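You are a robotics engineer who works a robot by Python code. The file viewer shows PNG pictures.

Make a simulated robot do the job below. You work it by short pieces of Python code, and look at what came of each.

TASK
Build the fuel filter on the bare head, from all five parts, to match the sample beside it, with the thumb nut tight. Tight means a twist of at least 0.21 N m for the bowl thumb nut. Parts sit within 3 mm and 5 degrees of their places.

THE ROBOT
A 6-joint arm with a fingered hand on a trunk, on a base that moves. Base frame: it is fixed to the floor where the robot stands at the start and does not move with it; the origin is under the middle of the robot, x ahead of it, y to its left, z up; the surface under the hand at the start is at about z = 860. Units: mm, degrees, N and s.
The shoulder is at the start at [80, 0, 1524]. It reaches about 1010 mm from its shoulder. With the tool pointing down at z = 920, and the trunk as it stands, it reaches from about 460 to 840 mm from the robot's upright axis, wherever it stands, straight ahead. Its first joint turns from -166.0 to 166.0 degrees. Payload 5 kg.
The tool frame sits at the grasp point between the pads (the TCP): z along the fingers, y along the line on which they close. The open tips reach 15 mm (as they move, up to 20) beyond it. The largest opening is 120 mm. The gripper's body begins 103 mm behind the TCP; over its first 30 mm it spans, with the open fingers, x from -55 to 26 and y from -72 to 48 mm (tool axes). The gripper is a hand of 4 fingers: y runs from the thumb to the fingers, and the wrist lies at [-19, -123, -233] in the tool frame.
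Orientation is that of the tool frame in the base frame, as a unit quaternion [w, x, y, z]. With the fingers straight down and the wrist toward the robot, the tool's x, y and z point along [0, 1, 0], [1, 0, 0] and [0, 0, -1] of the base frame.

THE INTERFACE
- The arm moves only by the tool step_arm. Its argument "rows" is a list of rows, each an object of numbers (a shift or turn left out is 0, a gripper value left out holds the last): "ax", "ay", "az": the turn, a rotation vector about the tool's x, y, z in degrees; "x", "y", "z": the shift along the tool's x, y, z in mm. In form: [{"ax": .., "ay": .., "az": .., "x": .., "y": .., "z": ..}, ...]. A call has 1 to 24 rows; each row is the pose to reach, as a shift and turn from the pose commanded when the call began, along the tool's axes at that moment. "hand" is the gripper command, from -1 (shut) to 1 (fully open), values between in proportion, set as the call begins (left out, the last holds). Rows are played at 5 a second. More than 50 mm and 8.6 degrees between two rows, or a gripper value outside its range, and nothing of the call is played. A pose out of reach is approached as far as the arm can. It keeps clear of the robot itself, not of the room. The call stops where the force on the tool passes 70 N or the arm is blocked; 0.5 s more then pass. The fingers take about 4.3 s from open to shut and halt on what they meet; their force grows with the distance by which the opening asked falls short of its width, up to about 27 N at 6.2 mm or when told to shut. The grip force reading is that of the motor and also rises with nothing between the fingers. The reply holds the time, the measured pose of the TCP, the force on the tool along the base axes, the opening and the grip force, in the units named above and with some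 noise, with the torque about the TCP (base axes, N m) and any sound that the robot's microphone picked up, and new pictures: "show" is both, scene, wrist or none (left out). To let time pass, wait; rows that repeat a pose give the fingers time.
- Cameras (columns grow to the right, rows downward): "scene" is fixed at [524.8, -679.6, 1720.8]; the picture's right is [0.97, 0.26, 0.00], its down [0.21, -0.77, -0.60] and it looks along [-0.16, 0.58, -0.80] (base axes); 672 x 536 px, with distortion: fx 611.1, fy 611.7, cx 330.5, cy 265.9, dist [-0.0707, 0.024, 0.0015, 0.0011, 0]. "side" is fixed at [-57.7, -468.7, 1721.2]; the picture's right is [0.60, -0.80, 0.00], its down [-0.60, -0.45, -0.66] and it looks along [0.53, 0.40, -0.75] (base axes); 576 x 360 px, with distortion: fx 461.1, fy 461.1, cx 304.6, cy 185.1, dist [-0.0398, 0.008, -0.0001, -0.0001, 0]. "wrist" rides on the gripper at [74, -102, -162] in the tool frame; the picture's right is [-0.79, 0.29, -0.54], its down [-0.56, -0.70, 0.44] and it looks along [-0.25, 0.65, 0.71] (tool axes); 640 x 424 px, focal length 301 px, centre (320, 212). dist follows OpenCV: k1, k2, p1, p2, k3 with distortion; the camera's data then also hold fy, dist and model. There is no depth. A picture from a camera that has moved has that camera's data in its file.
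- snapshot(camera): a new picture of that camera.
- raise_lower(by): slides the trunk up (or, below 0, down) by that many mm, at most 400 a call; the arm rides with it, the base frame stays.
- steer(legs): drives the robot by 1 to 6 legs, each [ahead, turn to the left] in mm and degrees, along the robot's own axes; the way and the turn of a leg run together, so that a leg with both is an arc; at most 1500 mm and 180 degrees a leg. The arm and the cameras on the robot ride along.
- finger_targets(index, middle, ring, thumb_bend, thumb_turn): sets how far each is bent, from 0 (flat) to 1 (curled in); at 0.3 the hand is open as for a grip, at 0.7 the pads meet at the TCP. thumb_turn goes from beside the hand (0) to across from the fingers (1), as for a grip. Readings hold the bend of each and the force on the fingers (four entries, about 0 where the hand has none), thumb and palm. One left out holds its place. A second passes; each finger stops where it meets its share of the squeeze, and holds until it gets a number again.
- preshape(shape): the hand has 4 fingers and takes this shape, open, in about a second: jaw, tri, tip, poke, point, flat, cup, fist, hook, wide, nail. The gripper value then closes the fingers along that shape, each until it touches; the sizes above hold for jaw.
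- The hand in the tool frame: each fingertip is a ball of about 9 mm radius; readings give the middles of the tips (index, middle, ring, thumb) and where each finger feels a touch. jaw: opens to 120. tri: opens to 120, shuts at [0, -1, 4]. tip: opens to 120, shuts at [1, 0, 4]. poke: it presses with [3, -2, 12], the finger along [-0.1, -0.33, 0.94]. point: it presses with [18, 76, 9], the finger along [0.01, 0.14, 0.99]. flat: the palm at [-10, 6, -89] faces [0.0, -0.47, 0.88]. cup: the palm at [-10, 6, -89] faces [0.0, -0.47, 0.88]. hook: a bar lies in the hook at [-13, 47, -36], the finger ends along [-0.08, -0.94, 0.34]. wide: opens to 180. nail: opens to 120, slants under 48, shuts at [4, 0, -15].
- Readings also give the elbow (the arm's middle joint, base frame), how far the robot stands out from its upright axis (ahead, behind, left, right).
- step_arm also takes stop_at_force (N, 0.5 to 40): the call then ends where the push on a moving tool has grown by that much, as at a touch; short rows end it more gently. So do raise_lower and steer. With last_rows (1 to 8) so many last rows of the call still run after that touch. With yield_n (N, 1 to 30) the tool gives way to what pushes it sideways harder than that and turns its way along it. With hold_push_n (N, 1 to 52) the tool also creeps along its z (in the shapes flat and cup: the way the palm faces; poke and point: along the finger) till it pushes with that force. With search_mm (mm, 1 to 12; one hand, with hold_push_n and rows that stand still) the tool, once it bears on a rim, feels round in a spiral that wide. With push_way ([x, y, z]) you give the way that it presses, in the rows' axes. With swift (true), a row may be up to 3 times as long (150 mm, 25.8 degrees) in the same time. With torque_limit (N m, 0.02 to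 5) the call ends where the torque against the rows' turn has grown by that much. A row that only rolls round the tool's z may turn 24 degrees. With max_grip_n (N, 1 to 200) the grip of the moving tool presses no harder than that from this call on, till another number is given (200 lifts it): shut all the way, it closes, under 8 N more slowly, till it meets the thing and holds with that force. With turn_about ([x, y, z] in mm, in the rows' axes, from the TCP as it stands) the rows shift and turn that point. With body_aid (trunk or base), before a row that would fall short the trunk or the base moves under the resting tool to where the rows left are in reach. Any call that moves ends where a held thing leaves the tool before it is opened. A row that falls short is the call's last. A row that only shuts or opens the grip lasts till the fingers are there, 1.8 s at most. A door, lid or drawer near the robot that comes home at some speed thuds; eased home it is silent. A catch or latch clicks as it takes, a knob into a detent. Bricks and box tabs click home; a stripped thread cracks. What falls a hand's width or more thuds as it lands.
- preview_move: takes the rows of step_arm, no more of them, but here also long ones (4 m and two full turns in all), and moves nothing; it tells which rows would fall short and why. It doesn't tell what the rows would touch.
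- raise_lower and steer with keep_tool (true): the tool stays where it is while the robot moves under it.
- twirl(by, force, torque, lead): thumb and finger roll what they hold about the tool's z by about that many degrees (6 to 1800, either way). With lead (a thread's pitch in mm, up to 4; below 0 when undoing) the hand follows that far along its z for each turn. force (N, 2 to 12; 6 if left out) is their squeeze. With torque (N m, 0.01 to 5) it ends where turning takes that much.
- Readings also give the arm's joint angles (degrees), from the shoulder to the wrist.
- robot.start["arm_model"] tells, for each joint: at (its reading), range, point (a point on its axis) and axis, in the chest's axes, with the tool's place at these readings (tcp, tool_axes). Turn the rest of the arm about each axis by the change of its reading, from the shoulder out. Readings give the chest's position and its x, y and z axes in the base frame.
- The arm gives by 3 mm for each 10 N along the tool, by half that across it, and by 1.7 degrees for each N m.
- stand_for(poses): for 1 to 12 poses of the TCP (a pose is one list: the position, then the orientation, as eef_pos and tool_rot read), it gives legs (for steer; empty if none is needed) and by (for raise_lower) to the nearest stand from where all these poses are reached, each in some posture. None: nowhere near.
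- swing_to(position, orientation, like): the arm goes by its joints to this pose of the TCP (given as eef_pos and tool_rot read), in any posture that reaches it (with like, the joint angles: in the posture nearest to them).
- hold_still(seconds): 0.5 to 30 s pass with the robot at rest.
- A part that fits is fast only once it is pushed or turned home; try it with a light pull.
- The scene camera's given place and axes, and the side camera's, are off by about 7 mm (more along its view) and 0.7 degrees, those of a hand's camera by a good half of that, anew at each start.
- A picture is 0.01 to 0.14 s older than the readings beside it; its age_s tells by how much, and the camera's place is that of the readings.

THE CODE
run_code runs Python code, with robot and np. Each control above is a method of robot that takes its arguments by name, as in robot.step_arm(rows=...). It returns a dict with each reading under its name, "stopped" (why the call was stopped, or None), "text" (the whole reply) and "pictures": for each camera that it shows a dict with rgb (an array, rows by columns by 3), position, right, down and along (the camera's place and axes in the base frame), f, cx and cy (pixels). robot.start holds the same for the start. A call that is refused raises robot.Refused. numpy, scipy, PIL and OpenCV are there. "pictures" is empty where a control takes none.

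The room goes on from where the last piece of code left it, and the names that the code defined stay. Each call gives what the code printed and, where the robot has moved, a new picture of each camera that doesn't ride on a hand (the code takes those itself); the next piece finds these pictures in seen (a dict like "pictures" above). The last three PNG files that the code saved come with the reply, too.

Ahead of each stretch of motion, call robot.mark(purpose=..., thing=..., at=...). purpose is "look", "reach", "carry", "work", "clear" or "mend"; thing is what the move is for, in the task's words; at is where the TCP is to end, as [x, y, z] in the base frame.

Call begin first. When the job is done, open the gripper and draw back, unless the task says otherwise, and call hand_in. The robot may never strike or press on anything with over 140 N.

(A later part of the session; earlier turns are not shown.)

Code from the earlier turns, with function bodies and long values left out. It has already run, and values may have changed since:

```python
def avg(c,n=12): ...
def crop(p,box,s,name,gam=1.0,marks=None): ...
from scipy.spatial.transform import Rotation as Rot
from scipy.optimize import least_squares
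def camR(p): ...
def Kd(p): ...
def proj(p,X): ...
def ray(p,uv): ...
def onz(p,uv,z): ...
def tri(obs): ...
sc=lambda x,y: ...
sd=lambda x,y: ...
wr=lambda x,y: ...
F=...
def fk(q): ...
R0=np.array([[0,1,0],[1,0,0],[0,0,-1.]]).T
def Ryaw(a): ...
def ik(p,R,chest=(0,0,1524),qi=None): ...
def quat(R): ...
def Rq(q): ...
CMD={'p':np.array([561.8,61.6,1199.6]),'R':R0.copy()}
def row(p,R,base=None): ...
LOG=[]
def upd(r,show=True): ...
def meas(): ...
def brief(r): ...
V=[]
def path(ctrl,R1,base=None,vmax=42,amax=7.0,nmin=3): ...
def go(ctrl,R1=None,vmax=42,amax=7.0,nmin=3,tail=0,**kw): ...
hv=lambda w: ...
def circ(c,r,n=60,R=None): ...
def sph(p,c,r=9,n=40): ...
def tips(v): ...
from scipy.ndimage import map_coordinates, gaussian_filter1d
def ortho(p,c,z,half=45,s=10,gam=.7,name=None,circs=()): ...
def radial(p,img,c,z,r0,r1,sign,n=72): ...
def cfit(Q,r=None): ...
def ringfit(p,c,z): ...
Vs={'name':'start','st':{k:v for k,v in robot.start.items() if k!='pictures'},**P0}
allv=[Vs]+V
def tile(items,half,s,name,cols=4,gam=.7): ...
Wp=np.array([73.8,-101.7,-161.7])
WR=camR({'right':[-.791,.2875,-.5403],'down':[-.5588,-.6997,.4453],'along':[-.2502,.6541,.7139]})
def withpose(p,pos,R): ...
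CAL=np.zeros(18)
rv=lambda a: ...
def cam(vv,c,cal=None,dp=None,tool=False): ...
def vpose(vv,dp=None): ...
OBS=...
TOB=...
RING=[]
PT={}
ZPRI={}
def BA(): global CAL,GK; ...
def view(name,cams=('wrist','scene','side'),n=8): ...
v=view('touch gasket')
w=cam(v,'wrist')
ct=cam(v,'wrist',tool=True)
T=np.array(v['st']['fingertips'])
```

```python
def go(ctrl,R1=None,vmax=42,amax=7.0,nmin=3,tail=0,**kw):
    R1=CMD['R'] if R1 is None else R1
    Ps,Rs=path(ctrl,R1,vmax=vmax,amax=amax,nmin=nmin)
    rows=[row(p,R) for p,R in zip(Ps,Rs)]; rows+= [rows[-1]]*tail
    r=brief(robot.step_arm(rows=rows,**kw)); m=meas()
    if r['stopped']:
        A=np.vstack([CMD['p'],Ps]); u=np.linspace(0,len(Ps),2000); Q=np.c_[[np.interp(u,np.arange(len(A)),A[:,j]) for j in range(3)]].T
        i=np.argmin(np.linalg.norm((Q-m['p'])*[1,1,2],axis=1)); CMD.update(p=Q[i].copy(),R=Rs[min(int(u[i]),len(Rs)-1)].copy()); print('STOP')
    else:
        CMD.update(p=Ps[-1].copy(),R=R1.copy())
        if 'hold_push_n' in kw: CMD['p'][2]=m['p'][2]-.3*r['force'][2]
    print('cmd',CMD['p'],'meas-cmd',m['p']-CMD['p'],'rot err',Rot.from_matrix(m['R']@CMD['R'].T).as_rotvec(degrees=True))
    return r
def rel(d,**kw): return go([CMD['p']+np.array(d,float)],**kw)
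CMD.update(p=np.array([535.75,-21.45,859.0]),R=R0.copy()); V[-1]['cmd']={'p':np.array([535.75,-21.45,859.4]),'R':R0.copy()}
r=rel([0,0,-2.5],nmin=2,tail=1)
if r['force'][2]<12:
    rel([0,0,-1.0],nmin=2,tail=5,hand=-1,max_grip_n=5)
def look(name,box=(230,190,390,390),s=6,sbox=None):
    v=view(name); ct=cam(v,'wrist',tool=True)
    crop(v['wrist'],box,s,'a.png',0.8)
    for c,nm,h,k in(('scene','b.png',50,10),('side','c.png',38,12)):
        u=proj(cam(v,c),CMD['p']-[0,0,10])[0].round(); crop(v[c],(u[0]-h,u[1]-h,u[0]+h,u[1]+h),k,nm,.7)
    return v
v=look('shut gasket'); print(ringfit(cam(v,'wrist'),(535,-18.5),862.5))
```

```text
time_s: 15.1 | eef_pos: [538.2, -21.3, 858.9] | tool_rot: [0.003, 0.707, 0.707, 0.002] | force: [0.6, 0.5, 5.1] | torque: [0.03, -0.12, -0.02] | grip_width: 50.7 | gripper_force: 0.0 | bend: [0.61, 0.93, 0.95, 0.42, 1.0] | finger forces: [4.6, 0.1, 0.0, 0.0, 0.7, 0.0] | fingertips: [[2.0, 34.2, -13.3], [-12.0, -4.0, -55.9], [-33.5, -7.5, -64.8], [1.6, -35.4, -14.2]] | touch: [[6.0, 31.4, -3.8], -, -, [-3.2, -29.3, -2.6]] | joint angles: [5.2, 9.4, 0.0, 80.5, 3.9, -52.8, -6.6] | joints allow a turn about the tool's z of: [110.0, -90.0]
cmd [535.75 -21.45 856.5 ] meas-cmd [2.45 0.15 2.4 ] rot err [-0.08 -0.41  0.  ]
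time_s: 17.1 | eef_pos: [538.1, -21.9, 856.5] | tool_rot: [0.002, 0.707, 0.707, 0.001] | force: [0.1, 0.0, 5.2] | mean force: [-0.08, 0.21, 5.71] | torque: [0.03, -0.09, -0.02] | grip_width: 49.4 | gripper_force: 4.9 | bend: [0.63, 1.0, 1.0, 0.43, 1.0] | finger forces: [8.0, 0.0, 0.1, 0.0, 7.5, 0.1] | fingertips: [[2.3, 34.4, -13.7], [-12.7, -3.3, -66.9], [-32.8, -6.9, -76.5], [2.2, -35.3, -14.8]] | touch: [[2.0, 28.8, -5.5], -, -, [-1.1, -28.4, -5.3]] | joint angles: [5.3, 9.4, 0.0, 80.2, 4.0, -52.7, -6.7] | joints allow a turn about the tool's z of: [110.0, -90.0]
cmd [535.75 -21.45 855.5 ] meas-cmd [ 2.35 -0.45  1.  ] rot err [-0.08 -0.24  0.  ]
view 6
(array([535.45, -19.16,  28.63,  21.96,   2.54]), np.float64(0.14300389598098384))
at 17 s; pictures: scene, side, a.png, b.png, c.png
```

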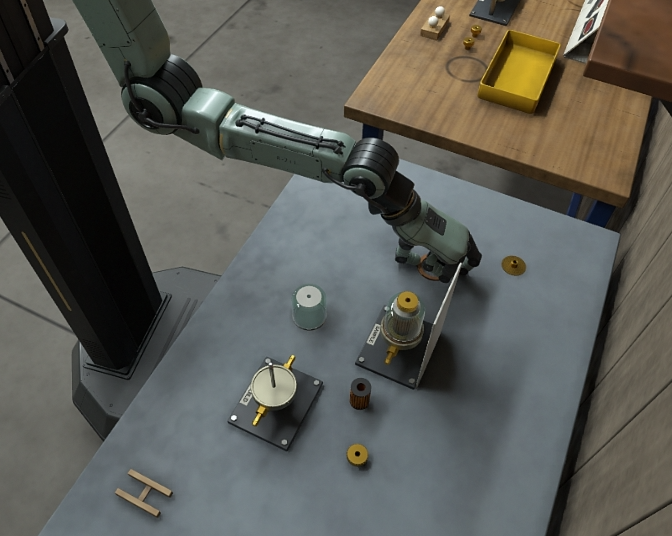

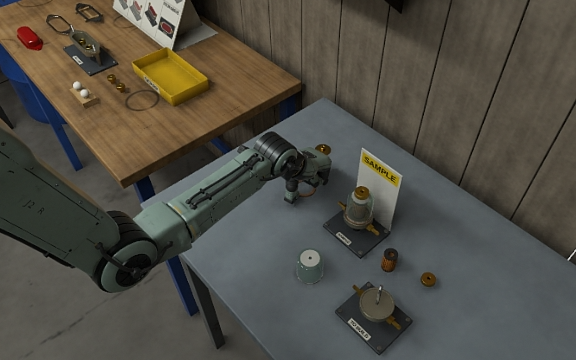

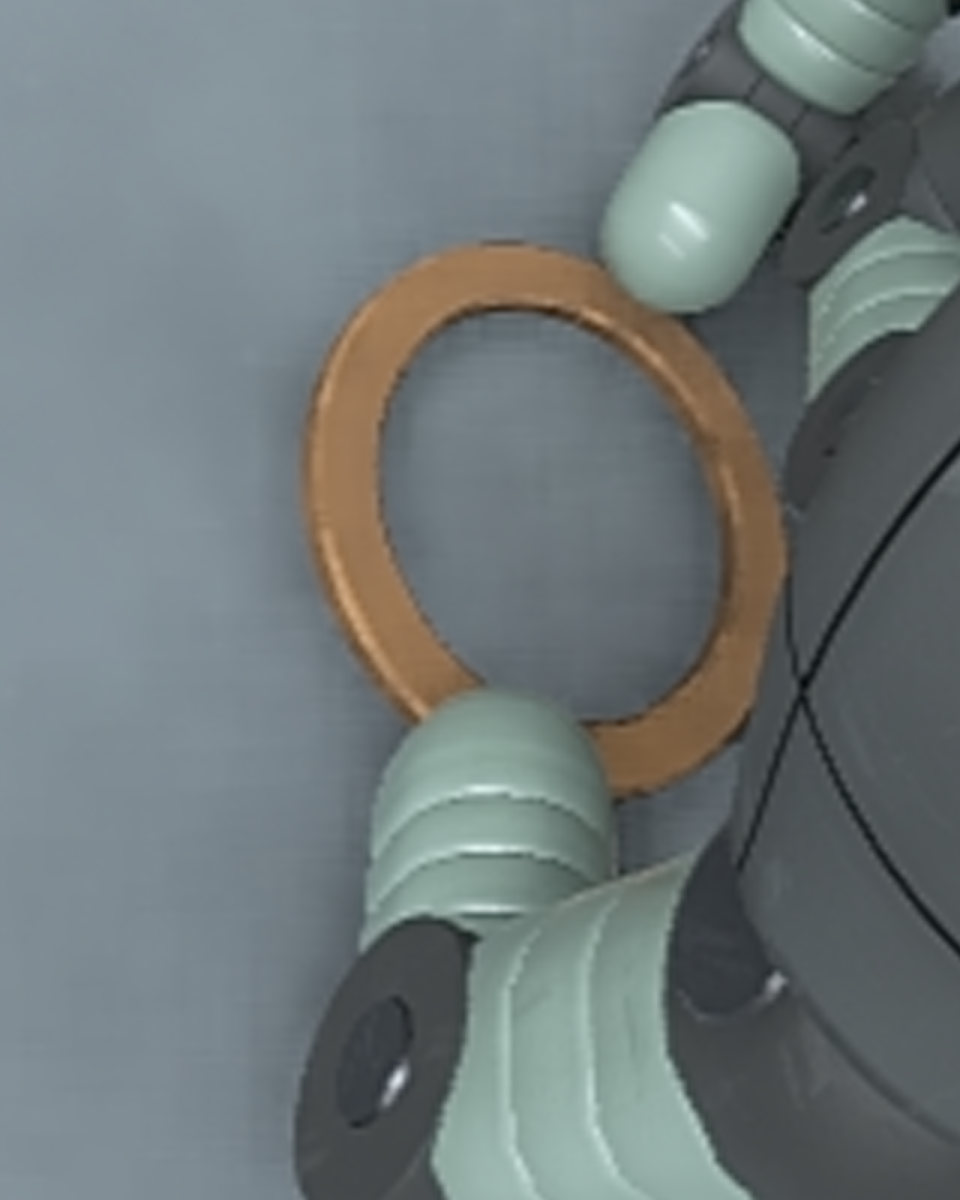

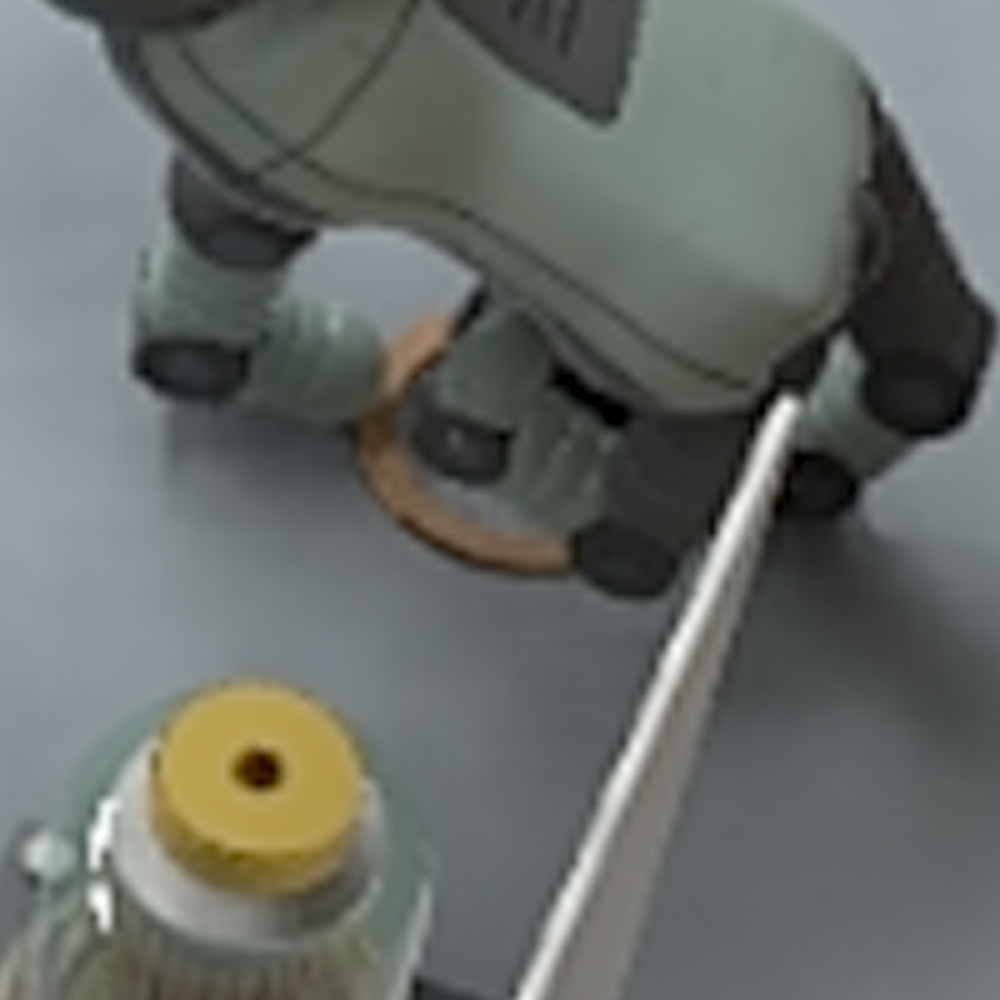

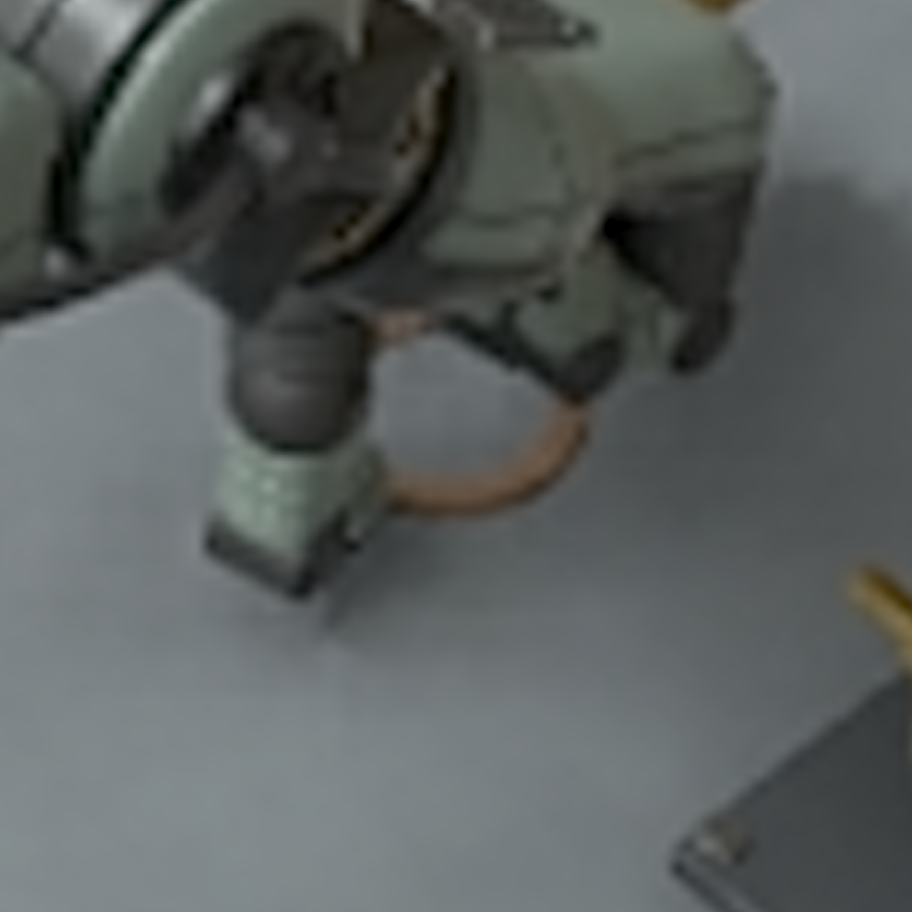

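```python
robot.mark(purpose='carry',thing='gasket',at=[348,-338,921])
rel([0,0,35],vmax=8)
v=look('lift gasket')
def toolview(v):
    # camera in a frame fixed to the tool, axes as the base frame at yaw 0, origin at the TCP
    u=dict(v); u['cmd']={'p':np.zeros(3),'R':R0}; u['dp']=np.zeros(6); return cam(u,'wrist')
for z in(4,5.5,7): print(z,ringfit(toolview(v),(0,2),z))
```

```text
time_s: 19.2 | eef_pos: [536.5, -21.4, 889.0] | tool_rot: [-0.001, 0.707, 0.707, -0.001] | force: [0.3, -0.2, -0.3] | torque: [0.05, 0.02, 0.01] | grip_width: 49.8 | gripper_force: 4.6 | bend: [0.62, 1.0, 1.0, 0.43, 1.0] | finger forces: [3.5, 0.0, 0.0, 0.0, 4.1, 0.1] | fingertips: [[2.3, 34.0, -12.1], [-12.7, -3.3, -66.9], [-32.8, -6.9, -76.5], [3.0, -33.4, -15.5]] | touch: [[-3.1, 28.8, -4.7], -, -, [-0.3, -27.9, -6.4]] | joint angles: [5.2, 9.0, 0.0, 86.4, 3.6, -58.7, -6.1] | joints allow a turn about the tool's z of: [130.0, -100.0]
cmd [535.75 -21.45 890.5 ] meas-cmd [ 0.75  0.05 -1.5 ] rot err [0.   0.16 0.  ]
view 7
4 (array([ 0.8 ,  1.69, 29.06, 22.04,  2.01]), np.float64(0.503734958573336))
5.5 (array([-0.27,  2.18, 28.94, 22.01,  1.86]), np.float64(0.5478209069378952))
7 (array([-1.21,  2.97, 28.59, 21.66,  1.56]), np.float64(0.5205158959301279))
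at 19 s; pictures: scene, side, a.png, b.png, c.png
```

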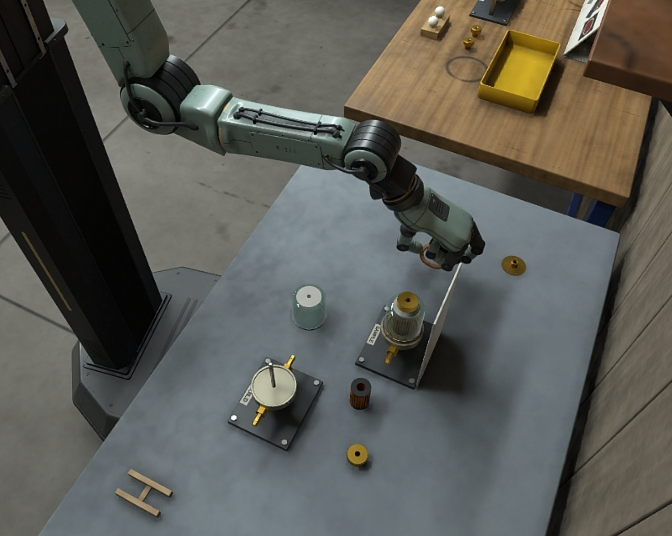

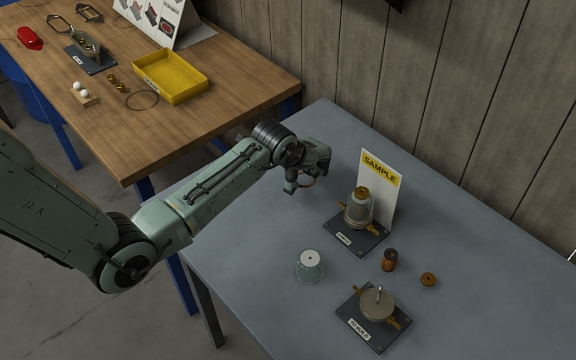

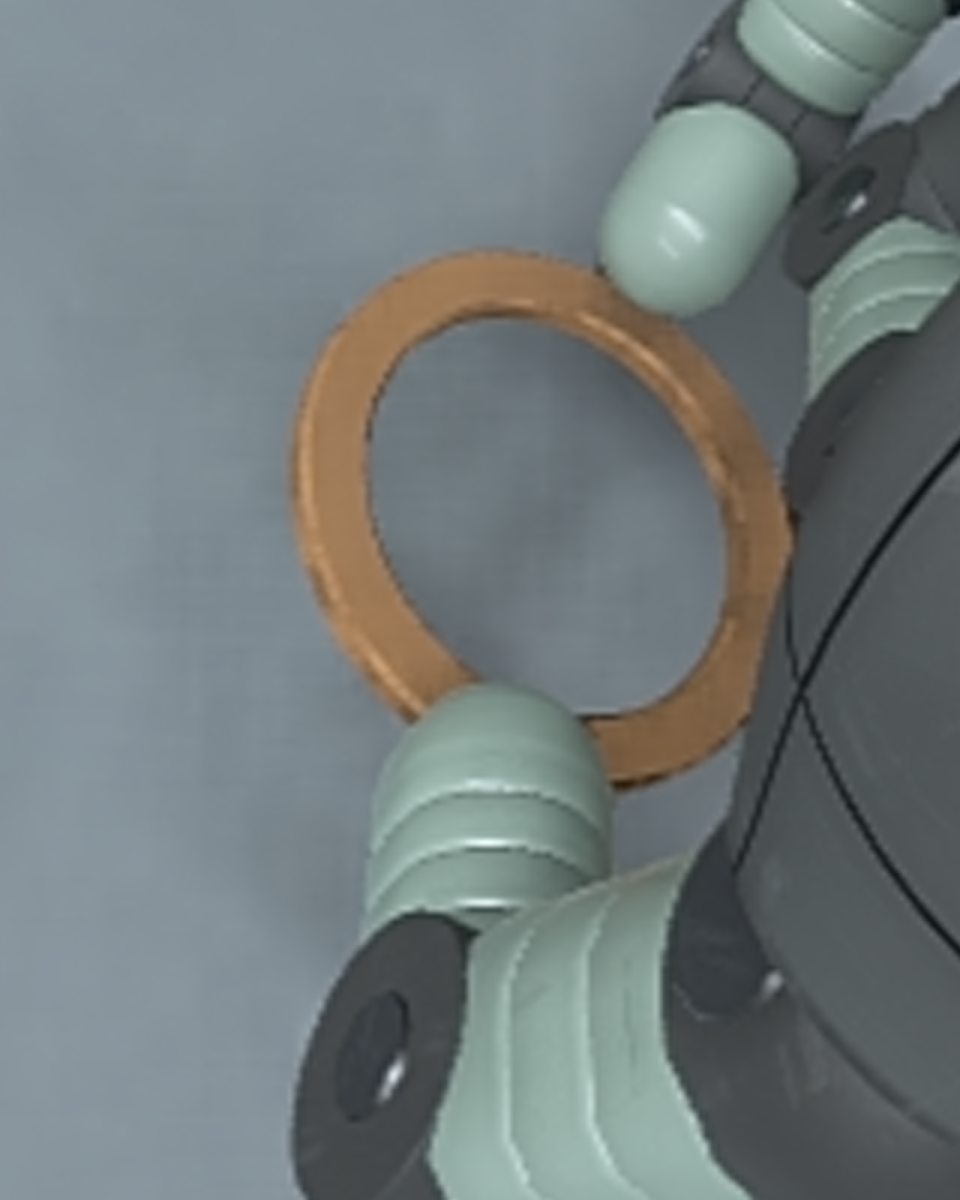

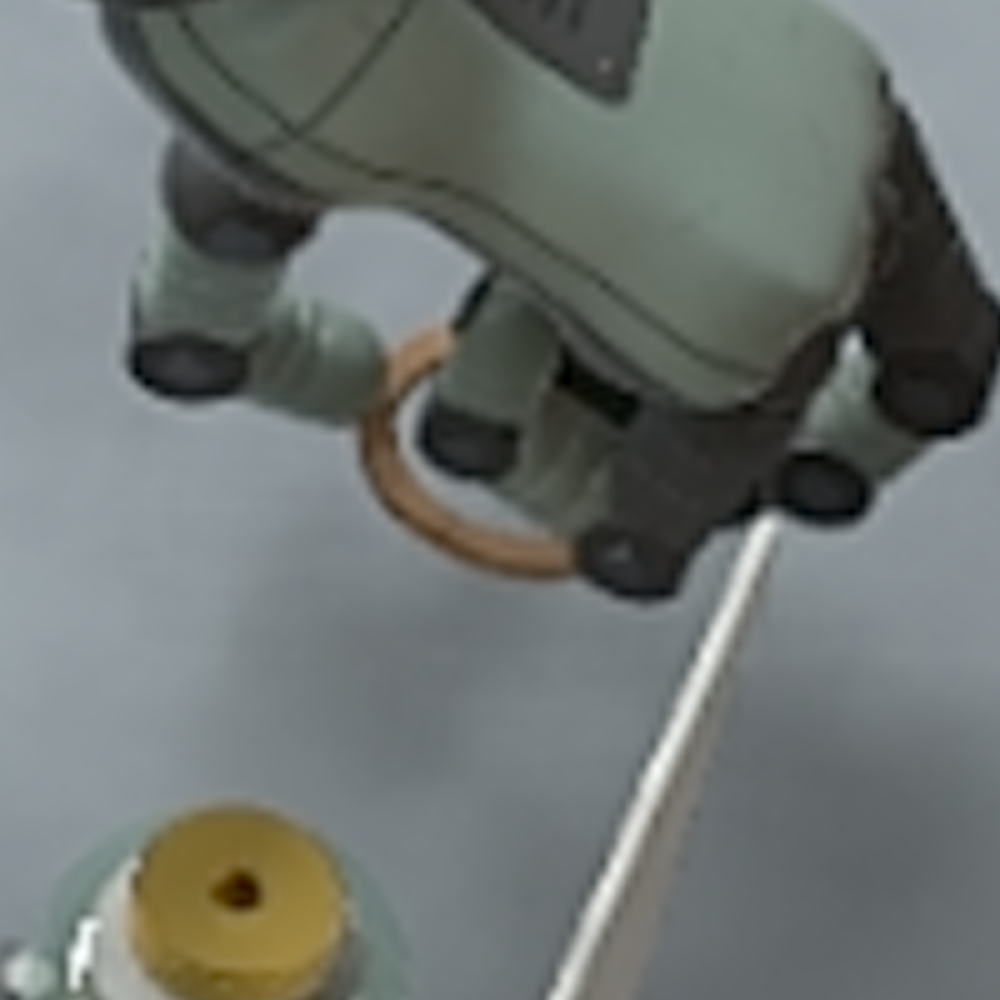

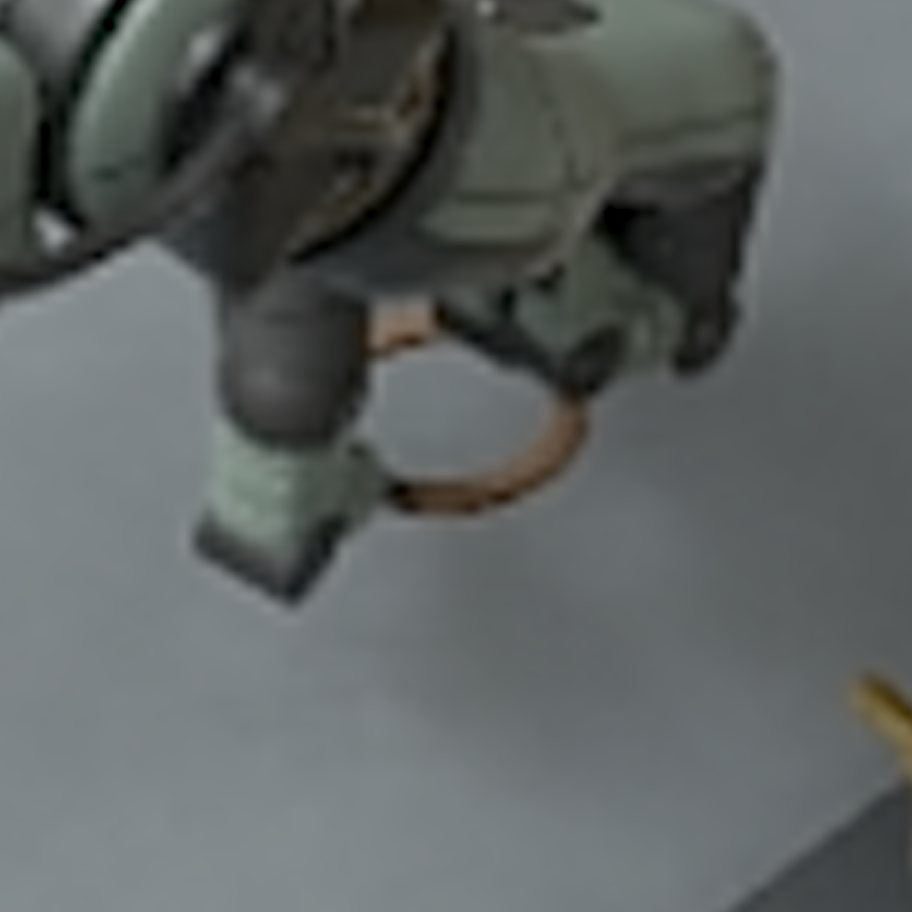

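```python
def ringpose(p,c,z,ro=28.62,ri=21.98,t=2.5):
    img=p['f32'][...,0]-p['f32'][...,2]
    O=radial(p,img,c,z,25.,34,-1); I=radial(p,img,c,z,16,25.5,1)
    O=O[O[:,5]>.5*np.median(O[:,5])]; I=I[I[:,5]>.5*np.median(I[:,5])]
    def f(x):
        R=rv([x[3],x[4],0]); o=R.T@(p['position']-x[:3]); res=[]
        for Q,r,fn in((O,ro,np.minimum),(I,ri,np.maximum)):
            d=ray(p,Q[:,3:5])@R
            a,b=[np.linalg.norm((o+d*((h-o[2])/d[:,2])[:,None])[:,:2],axis=1) for h in(t/2,-t/2)]
            res.append(fn(a,b)-r)
        return np.concatenate(res)
    s=least_squares(f,[c[0],c[1],z,0,0],loss='cauchy',f_scale=.25); return s.x,np.median(np.abs(s.fun))
print(ringpose(toolview(V[-2]),(0,2),6)); print(ringpose(toolview(V[-1]),(0,2),6))
import time; time.sleep(1)
u={'wrist':avg('wrist')}; print(ringpose(toolview(u),(0,2),6))
```

```text
(array([-0.82,  2.64,  7.84,  0.35,  0.67]), np.float64(0.10350130830794768))
(array([-0.36,  2.72,  6.7 , -4.74,  2.54]), np.float64(0.09828255038301492))
(array([-0.39,  2.74,  6.75, -4.77,  2.52]), np.float64(0.10721927168389023))
at 19 s; pictures: none, as the robot has not moved
```

```python
Rz=lambda a:Rot.from_euler('z',a,degrees=True).as_matrix()
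def holdpose(target,off,tilt,yaw):
    A=Rz(yaw)@rv([tilt[0],tilt[1],0]).T
    return np.array(target,float)-A@np.array(off,float), A@R0
YAW=-30
p,R=holdpose([349,-335,1005],[-.4,2.7,6.7],[-4.9,2.2],YAW)
ctrl=[[535,-21,960],[440,-70,1040],[375,-240,1040],p+[0,0,30],p]
Ps,Rs=path(ctrl,R,vmax=32); print(len(Ps),robot.preview_move(rows=[row(a,b) for a,b in zip(Ps,Rs)])['text'])
go(ctrl,R,vmax=32)
v=look('gasket over stud',box=(190,190,390,400),s=5); print(ringpose(toolview(v),(0,2),6))
crop(v['wrist'],(0,0,640,424),2,'c.png',.8)
```

```text
19 every row is in reach
fingertips at the last pose, as now bent (base frame): [[379.0, -353.0, 1011.0], [336.0, -350.0, 1062.0], [321.0, -366.0, 1069.0], [320.0, -318.0, 1010.0]]
time_s: 23.4 | eef_pos: [349.2, -337.1, 996.4] | tool_rot: [-0.005, 0.864, 0.501, 0.047] | force: [0.5, 0.6, -0.1] | torque: [0.02, 0.0, 0.05] | grip_width: 50.0 | gripper_force: 4.5 | bend: [0.62, 1.0, 1.0, 0.43, 1.0] | finger forces: [3.7, 0.0, 0.0, 0.0, 5.0, 0.1] | fingertips: [[2.3, 34.0, -12.1], [-12.7, -3.3, -66.9], [-32.9, -5.6, -76.5], [2.2, -33.6, -15.1]] | touch: [[-3.0, 28.9, -5.0], -, -, [-0.6, -27.5, -6.9]] | joint angles: [51.5, 3.6, 0.0, 110.1, 17.6, -78.2, -18.0] | joints allow a turn about the tool's z of: [100.0, -90.0]
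cmd [ 348.51 -337.17  998.11] meas-cmd [ 0.69  0.07 -1.71] rot err [ 0.04 -0.03  0.22]
view 8
(array([-0.4 ,  2.44,  6.95, -5.01,  2.7 ]), np.float64(0.08316653800293672))
at 23 s; pictures: scene, side, a.png, b.png, c.png
```

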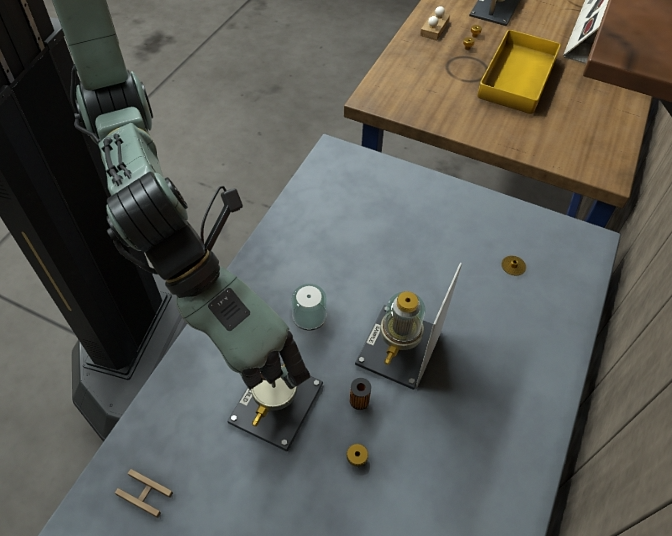

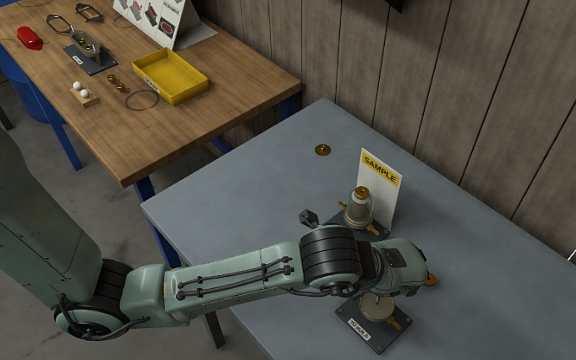

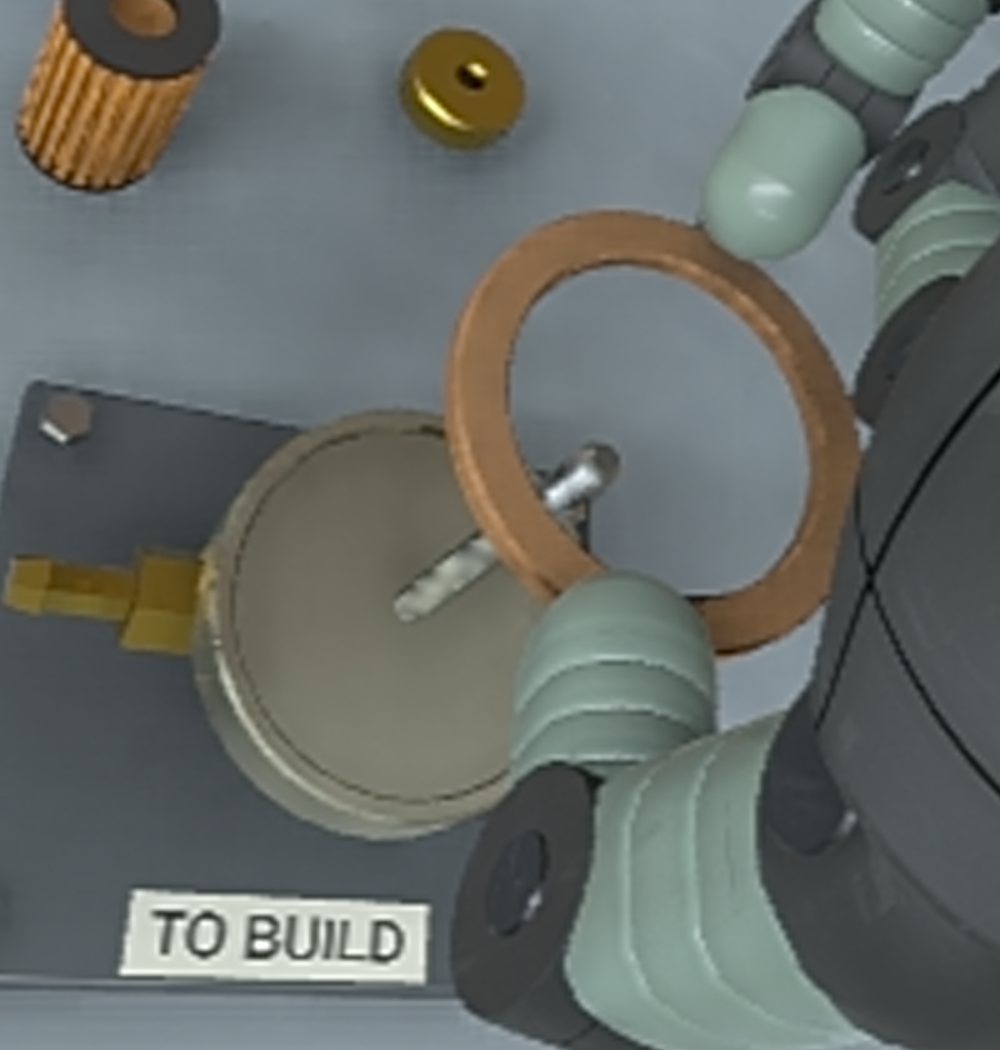

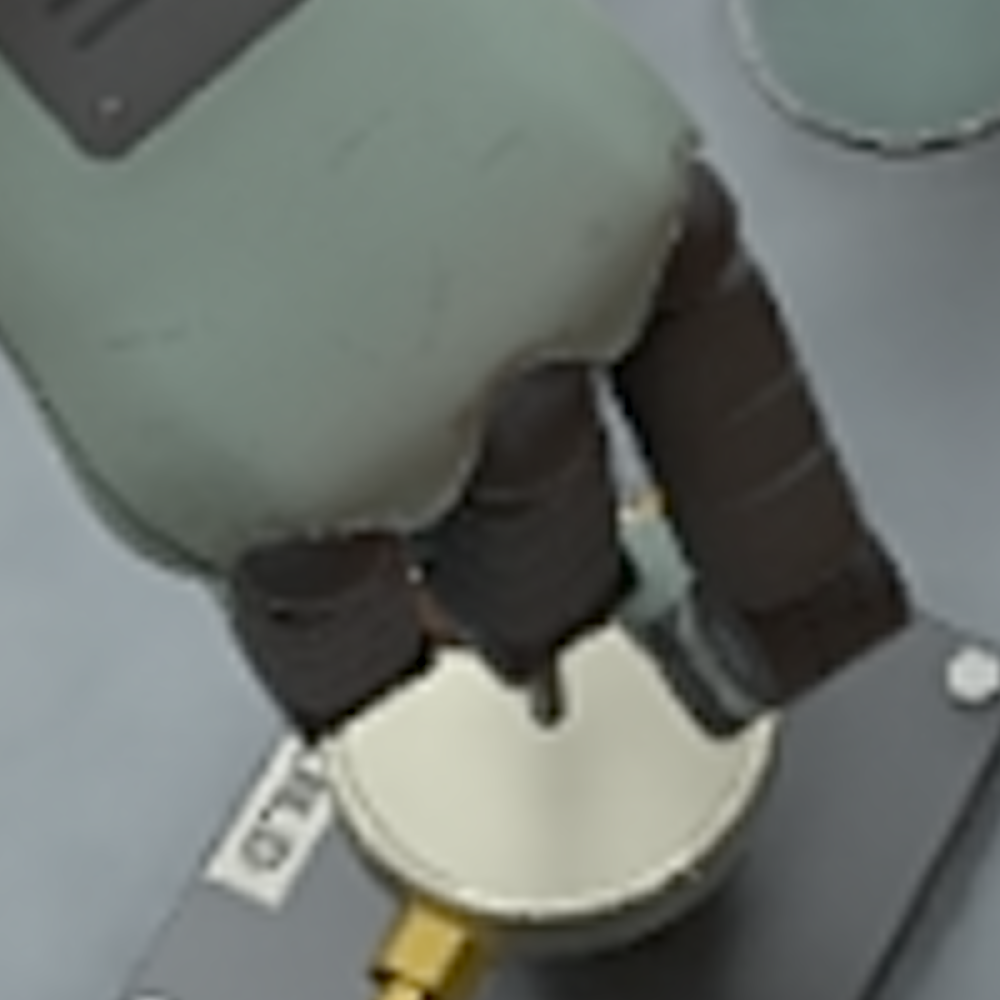

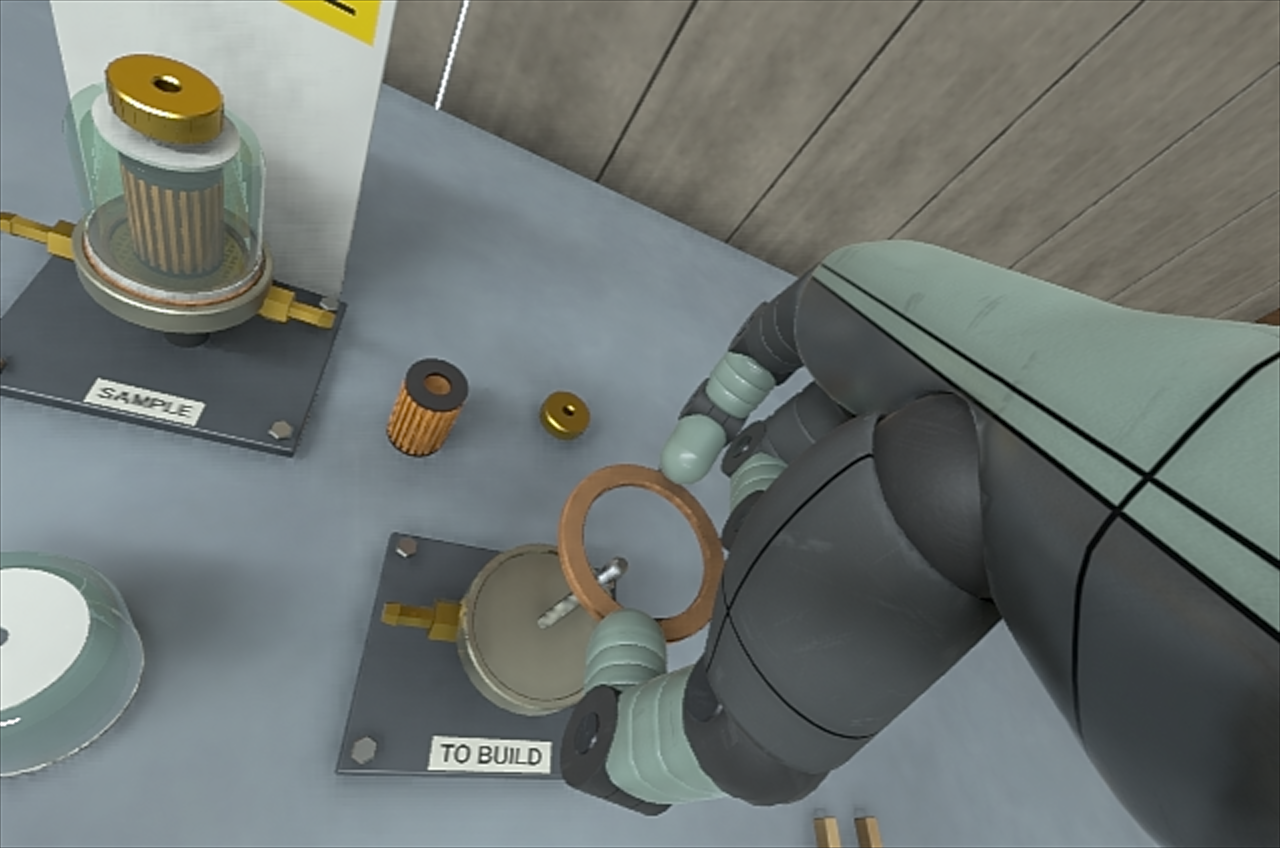

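```python
CMD['p'][2]-=1.4
for i in(6,7): V[i]['cmd']['p'][2]-=1.4
w=cam(V[7],'wrist')
N={'b1':wr(363.5,748.5),'b2':wr(406,546),'sb4':wr(280,428.5),'sb3':wr(330,302),'elem_top':wr(436,385),'nut_top':wr(568.5,409.5),'s_nut':wr(166,84),'stud_base':wr(544,622),'stud_top':wr(620,564),'bowl_top':wr(2,635)}
tile([(w,uv,[uv,proj(w,PT[k])[0]]) for k,uv in N.items()],18,10,'a.png')
for k,uv in N.items(): print(k,np.array(uv),proj(w,PT[k])[0]-uv)
ortho(w,(349,-335),921,name='b.png',circs=(29.5,32.5))
crop(w,(0,15,180,185),6,'c.png',.8)
```

```text
b1 [181.5 374. ] [-0.27  1.63]
b2 [202.75 272.75] [-1.33  1.53]
sb4 [139.75 214.  ] [-1.56  1.59]
sb3 [164.75 150.75] [-1.93  1.63]
elem_top [217.75 192.25] [-0.05 -0.1 ]
nut_top [284.  204.5] [-0.86  1.31]
s_nut [82.75 41.75] [-0.16  0.34]
stud_base [271.75 310.75] [ 1.11 -1.12]
stud_top [309.75 281.75] [-1.18  1.65]
bowl_top [  0.75 317.25] [-6.93  3.38]
at 23 s; pictures: a.png, b.png, c.png
```

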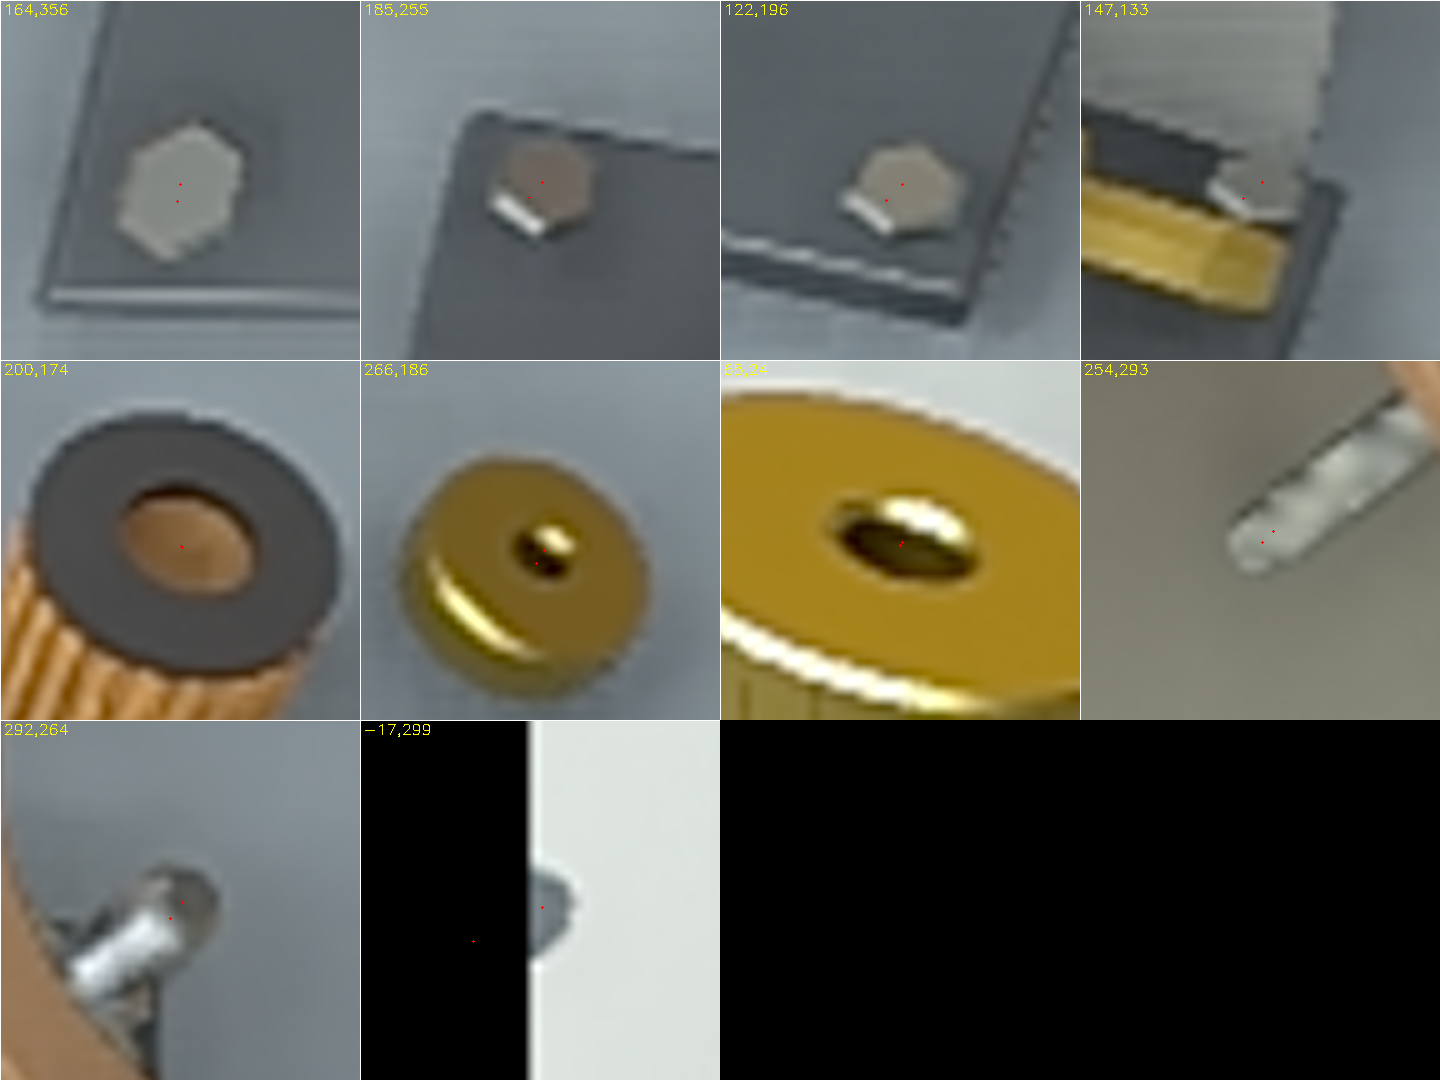

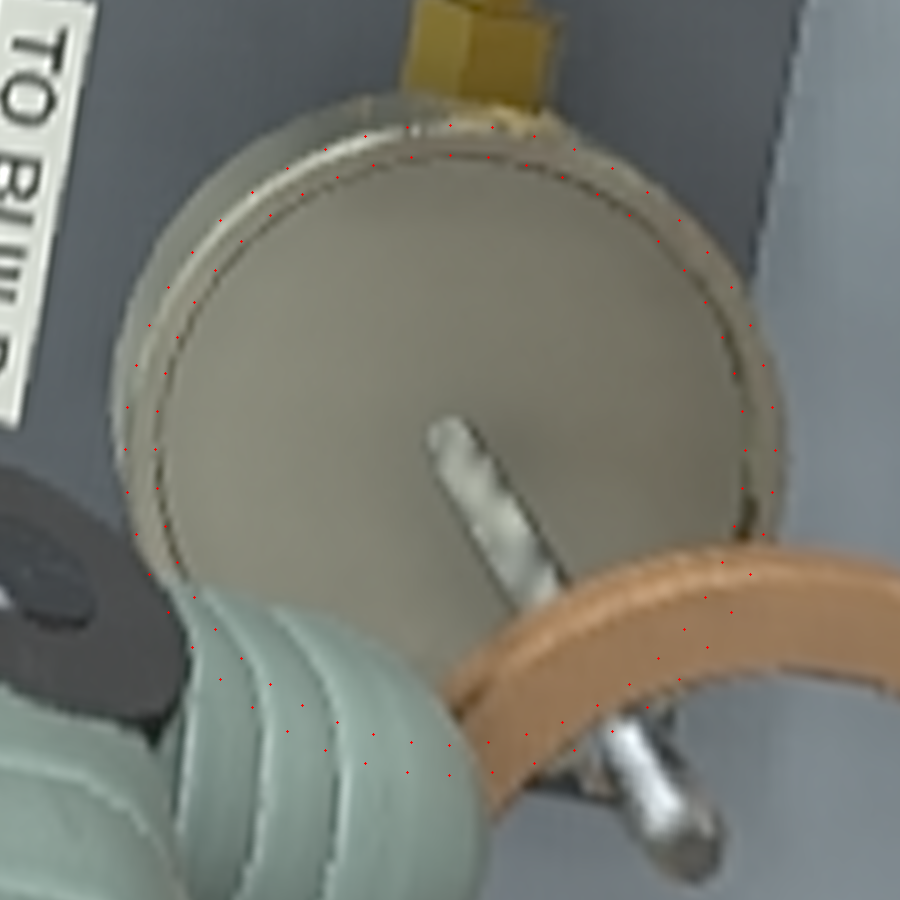

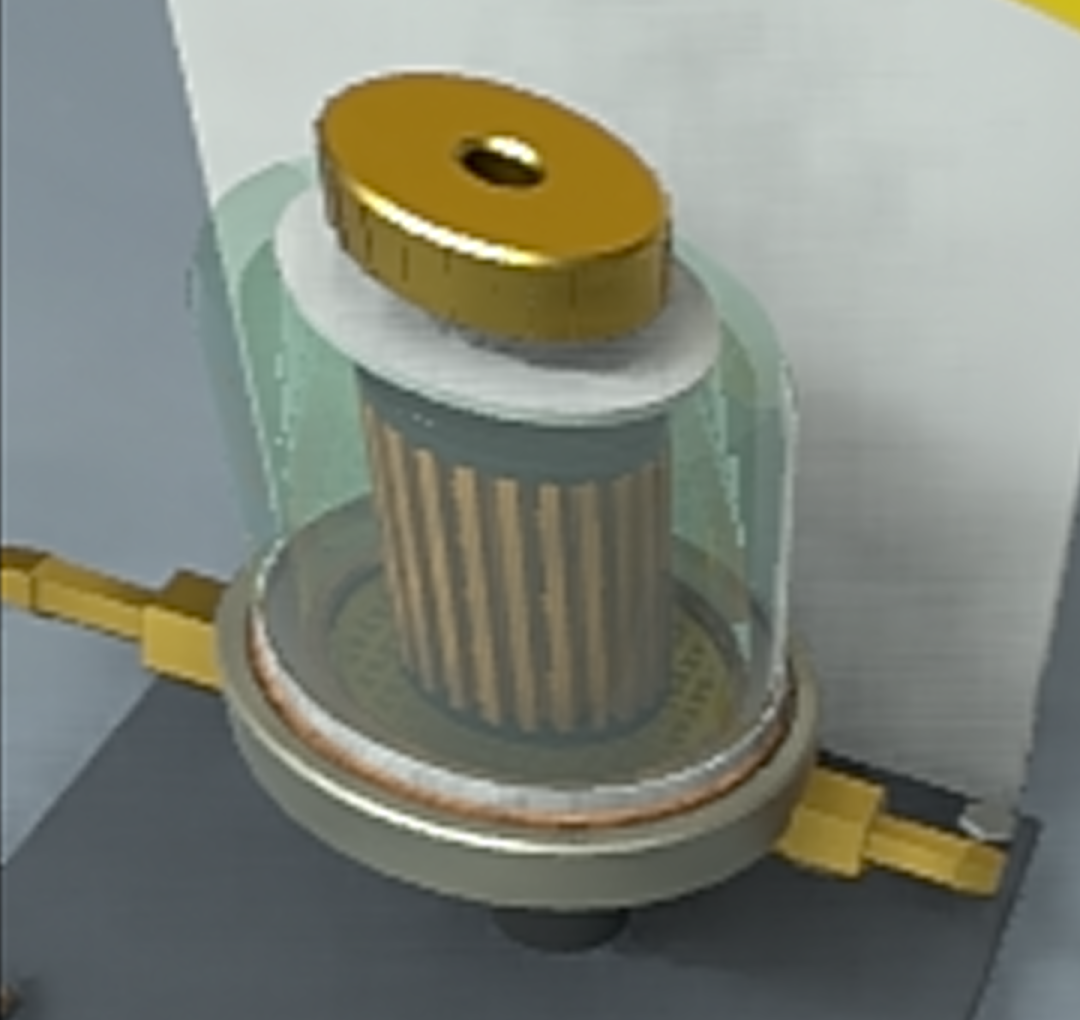

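```python
N.update(b1=(181.7,374.3),b2=(203.3,272.6),sb4=(140.4,214.1),sb3=(165,150.6),elem_top=(218.2,191.5),nut_top=(284.1,204.6),s_nut=(83,41.4),stud_base=(271.5,310.7),stud_top=(310,281.5),bowl_top=(-2.3,317.6))
OBS+=[(k,8,'wrist',uv,.4 if k!='bowl_top' else 1.) for k,uv in N.items()]
for i in(4,):
    p=cam(V[i-1],'wrist'); img=p['f32'][...,0]-p['f32'][...,2]; x,_=ringfit(p,(535,-18.5),863.5)
    RING.append((i,'wrist',radial(p,img,x,863.5,25.5,34,-1,36)[:,3:5],radial(p,img,x,863.5,16,25.5,1,36)[:,3:5]))
TOB+=[(4,'wrist',0,(230+682/6-.5,190+232/6-.5)),(4,'wrist',3,(230+488/6-.5,190+828/6-.5)),(7,'wrist',0,(230+679/6-.5,190+238/6-.5)),(7,'wrist',3,(230+495/6-.5,190+808/6-.5))]
def BA(verbose=True):
    global CAL,GK
    allv=[Vs]+V; names=sorted({o[0] for o in OBS}); vi=sorted({o[1] for o in OBS}|{o[0] for o in TOB}|{o[0] for o in RING})
    for n in names:
        if n not in PT: PT[n]=tri([(cam(allv[o[1]],o[2]),o[3]) for o in OBS if o[0]==n])[0]
    x0=np.r_[CAL,GK,np.zeros(6*len(vi)),np.concatenate([PT[n] for n in names])]
    def f(x,rep=False):
        cal=x[:18]; g=x[18:24]; D=dict(zip(vi,x[24:24+6*len(vi)].reshape(-1,6))); X=dict(zip(names,x[24+6*len(vi):].reshape(-1,3)))
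        C={(i,'wrist'):cam(allv[i],'wrist',cal,D[i]) for i in vi}
        for c in('scene','side'):
            q=cam(allv[0],c,cal)
            for i in vi: C[i,c]=q
        res=[cal/np.array([3]*3+[.3]*3+([5]*3+[.5]*3)*2),[(g[2]-862.2)/.7,(g[2]-.6-X['screen'][2])/.5,(g[2]-1.2-X['corner'][2])/1.]]
        zb=np.array([X[k][2] for k in('b1','b2','b3','b4','sb1','sb3','sb4')]); res.append((zb-zb.mean())/.2)
        res.append((X['stud_top']-X['stud_base'])[:2]/.1); res.append((X['screen_top']-X['screen'])[:2]/.1)
        for i in vi: res.append(D[i]/np.array([.5]*3+[.08]*3))
        for n,i,c,uv,s in OBS:
            e=proj(C[i,c],X[n])[0]-uv; res.append(e/s)
            if rep and np.abs(e/s).max()>2: print('res',n,i,c,e)
        for i,c,j,uv in TOB:
            p,R=vpose(allv[i],D[i]); e=proj(C[i,c],p+R@np.array(allv[i]['st']['fingertips'][j]))[0]-uv; res.append(e/(1.5 if c=='wrist' else .7))
        for i,c,O,I in RING:
            for Q,r,fn in((O,g[3],np.minimum),(I,g[4],np.maximum)):
                a=np.linalg.norm(onz(C[i,c],Q,g[2]+g[5]/2)[:,:2]-g[:2],axis=1); b=np.linalg.norm(onz(C[i,c],Q,g[2]-g[5]/2)[:,:2]-g[:2],axis=1)
                res.append(np.clip((fn(a,b)-r)/(.4 if c=='wrist' and i>1 else 1),-2,2))
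        if rep:
            PT.update(X)
            for i in vi: allv[i]['dp']=D[i]; print('dp',i,D[i])
        return np.concatenate(res)
    s=least_squares(f,x0,loss='soft_l1',max_nfev=30); f(s.x,True); CAL=s.x[:18]; GK=s.x[18:24]
    print('cal',CAL,'\ngasket',GK)
    for n in names: print(n,PT[n])
BA()
w=cam(V[7],'wrist')
def darkline(p,c,z,r0,r1,n=90):
    img=p['f32'].mean(2); out=[]
    for t in np.linspace(0,2*np.pi,n,endpoint=False):
        rr=np.linspace(r0,r1,60); W=np.c_[c[0]+rr*np.cos(t),c[1]+rr*np.sin(t),0*rr+z]; uv=proj(p,W)
        f=map_coordinates(img,[uv[:,1],uv[:,0]],order=3,mode='nearest'); i=np.argmin(f); out.append([*W[i],*uv[i],min(f[:i+1].max(),f[i:].max())-f[i],t])
    out=np.array(out); return out[out[:,5]>6]
zb=PT['stud_base'][2]
for dz in(0,1.5,3): print(dz,cfit(darkline(w,PT['stud_base'],zb+dz,27,31.5)))
print(ringpose(toolview(V[7]),(0,2),6))
```

```text
res stud_base 0 side [-1.08  0.4 ]
dp 0 [-0.4   0.04 -0.27  0.02  0.01 -0.07]
dp 1 [ 0.3   0.    0.15 -0.01 -0.04  0.01]
dp 2 [ 0.07  0.05 -0.23  0.01 -0.01  0.01]
dp 3 [-0.06  0.   -0.08 -0.   -0.    0.  ]
dp 4 [ 0.27 -0.04  0.43 -0.01 -0.01 -0.  ]
dp 7 [-0. -0.  0.  0.  0. -0.]
dp 8 [-0.19  0.   -0.19  0.    0.04  0.04]
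cal [-1.54  7.07  6.19  0.27 -0.33  0.03 -4.58 -3.21  3.6  -0.23 -0.69  0.16  1.74 -4.89  0.62 -0.06  0.01  0.23] 
gasket [536.45 -18.86 862.65  28.66  22.04   2.46]
b1 [ 317.31 -276.29  871.93]
b2 [ 400.28 -291.48  871.92]
b3 [ 381.72 -393.94  871.95]
b4 [ 298.93 -378.79  871.96]
bowl_top [ 354.57 -174.2   919.48]
corner [861.87 154.27 858.86]
elem_top [ 469.83 -297.65  907.4 ]
nut_top [ 486.92 -384.01  875.61]
s_nut [ 507.87 -191.51  997.81]
sb1 [ 475.45 -132.73  871.94]
sb3 [ 539.97 -250.27  871.97]
sb4 [ 457.21 -235.06  871.95]
screen [673.55  23.7  861.34]
screen_top [673.56  23.7  871.31]
sign1 [ 568.49 -147.73 1050.66]
sign2 [ 548.81 -253.69 1050.16]
stud_base [ 349.89 -335.41  919.  ]
stud_top [ 349.88 -335.4   987.09]
0 (array([ 350.12, -336.39,   29.84]), np.float64(0.13685448002099143))
1.5 (array([ 349.82, -335.71,   29.65]), np.float64(0.1227031683785782))
3 (array([ 349.45, -335.21,   29.53]), np.float64(0.1058809664336593))
(array([ 0.  ,  2.39,  6.8 , -5.03,  2.69]), np.float64(0.0816342046087346))
at 23 s; pictures: none, as the robot has not moved
```

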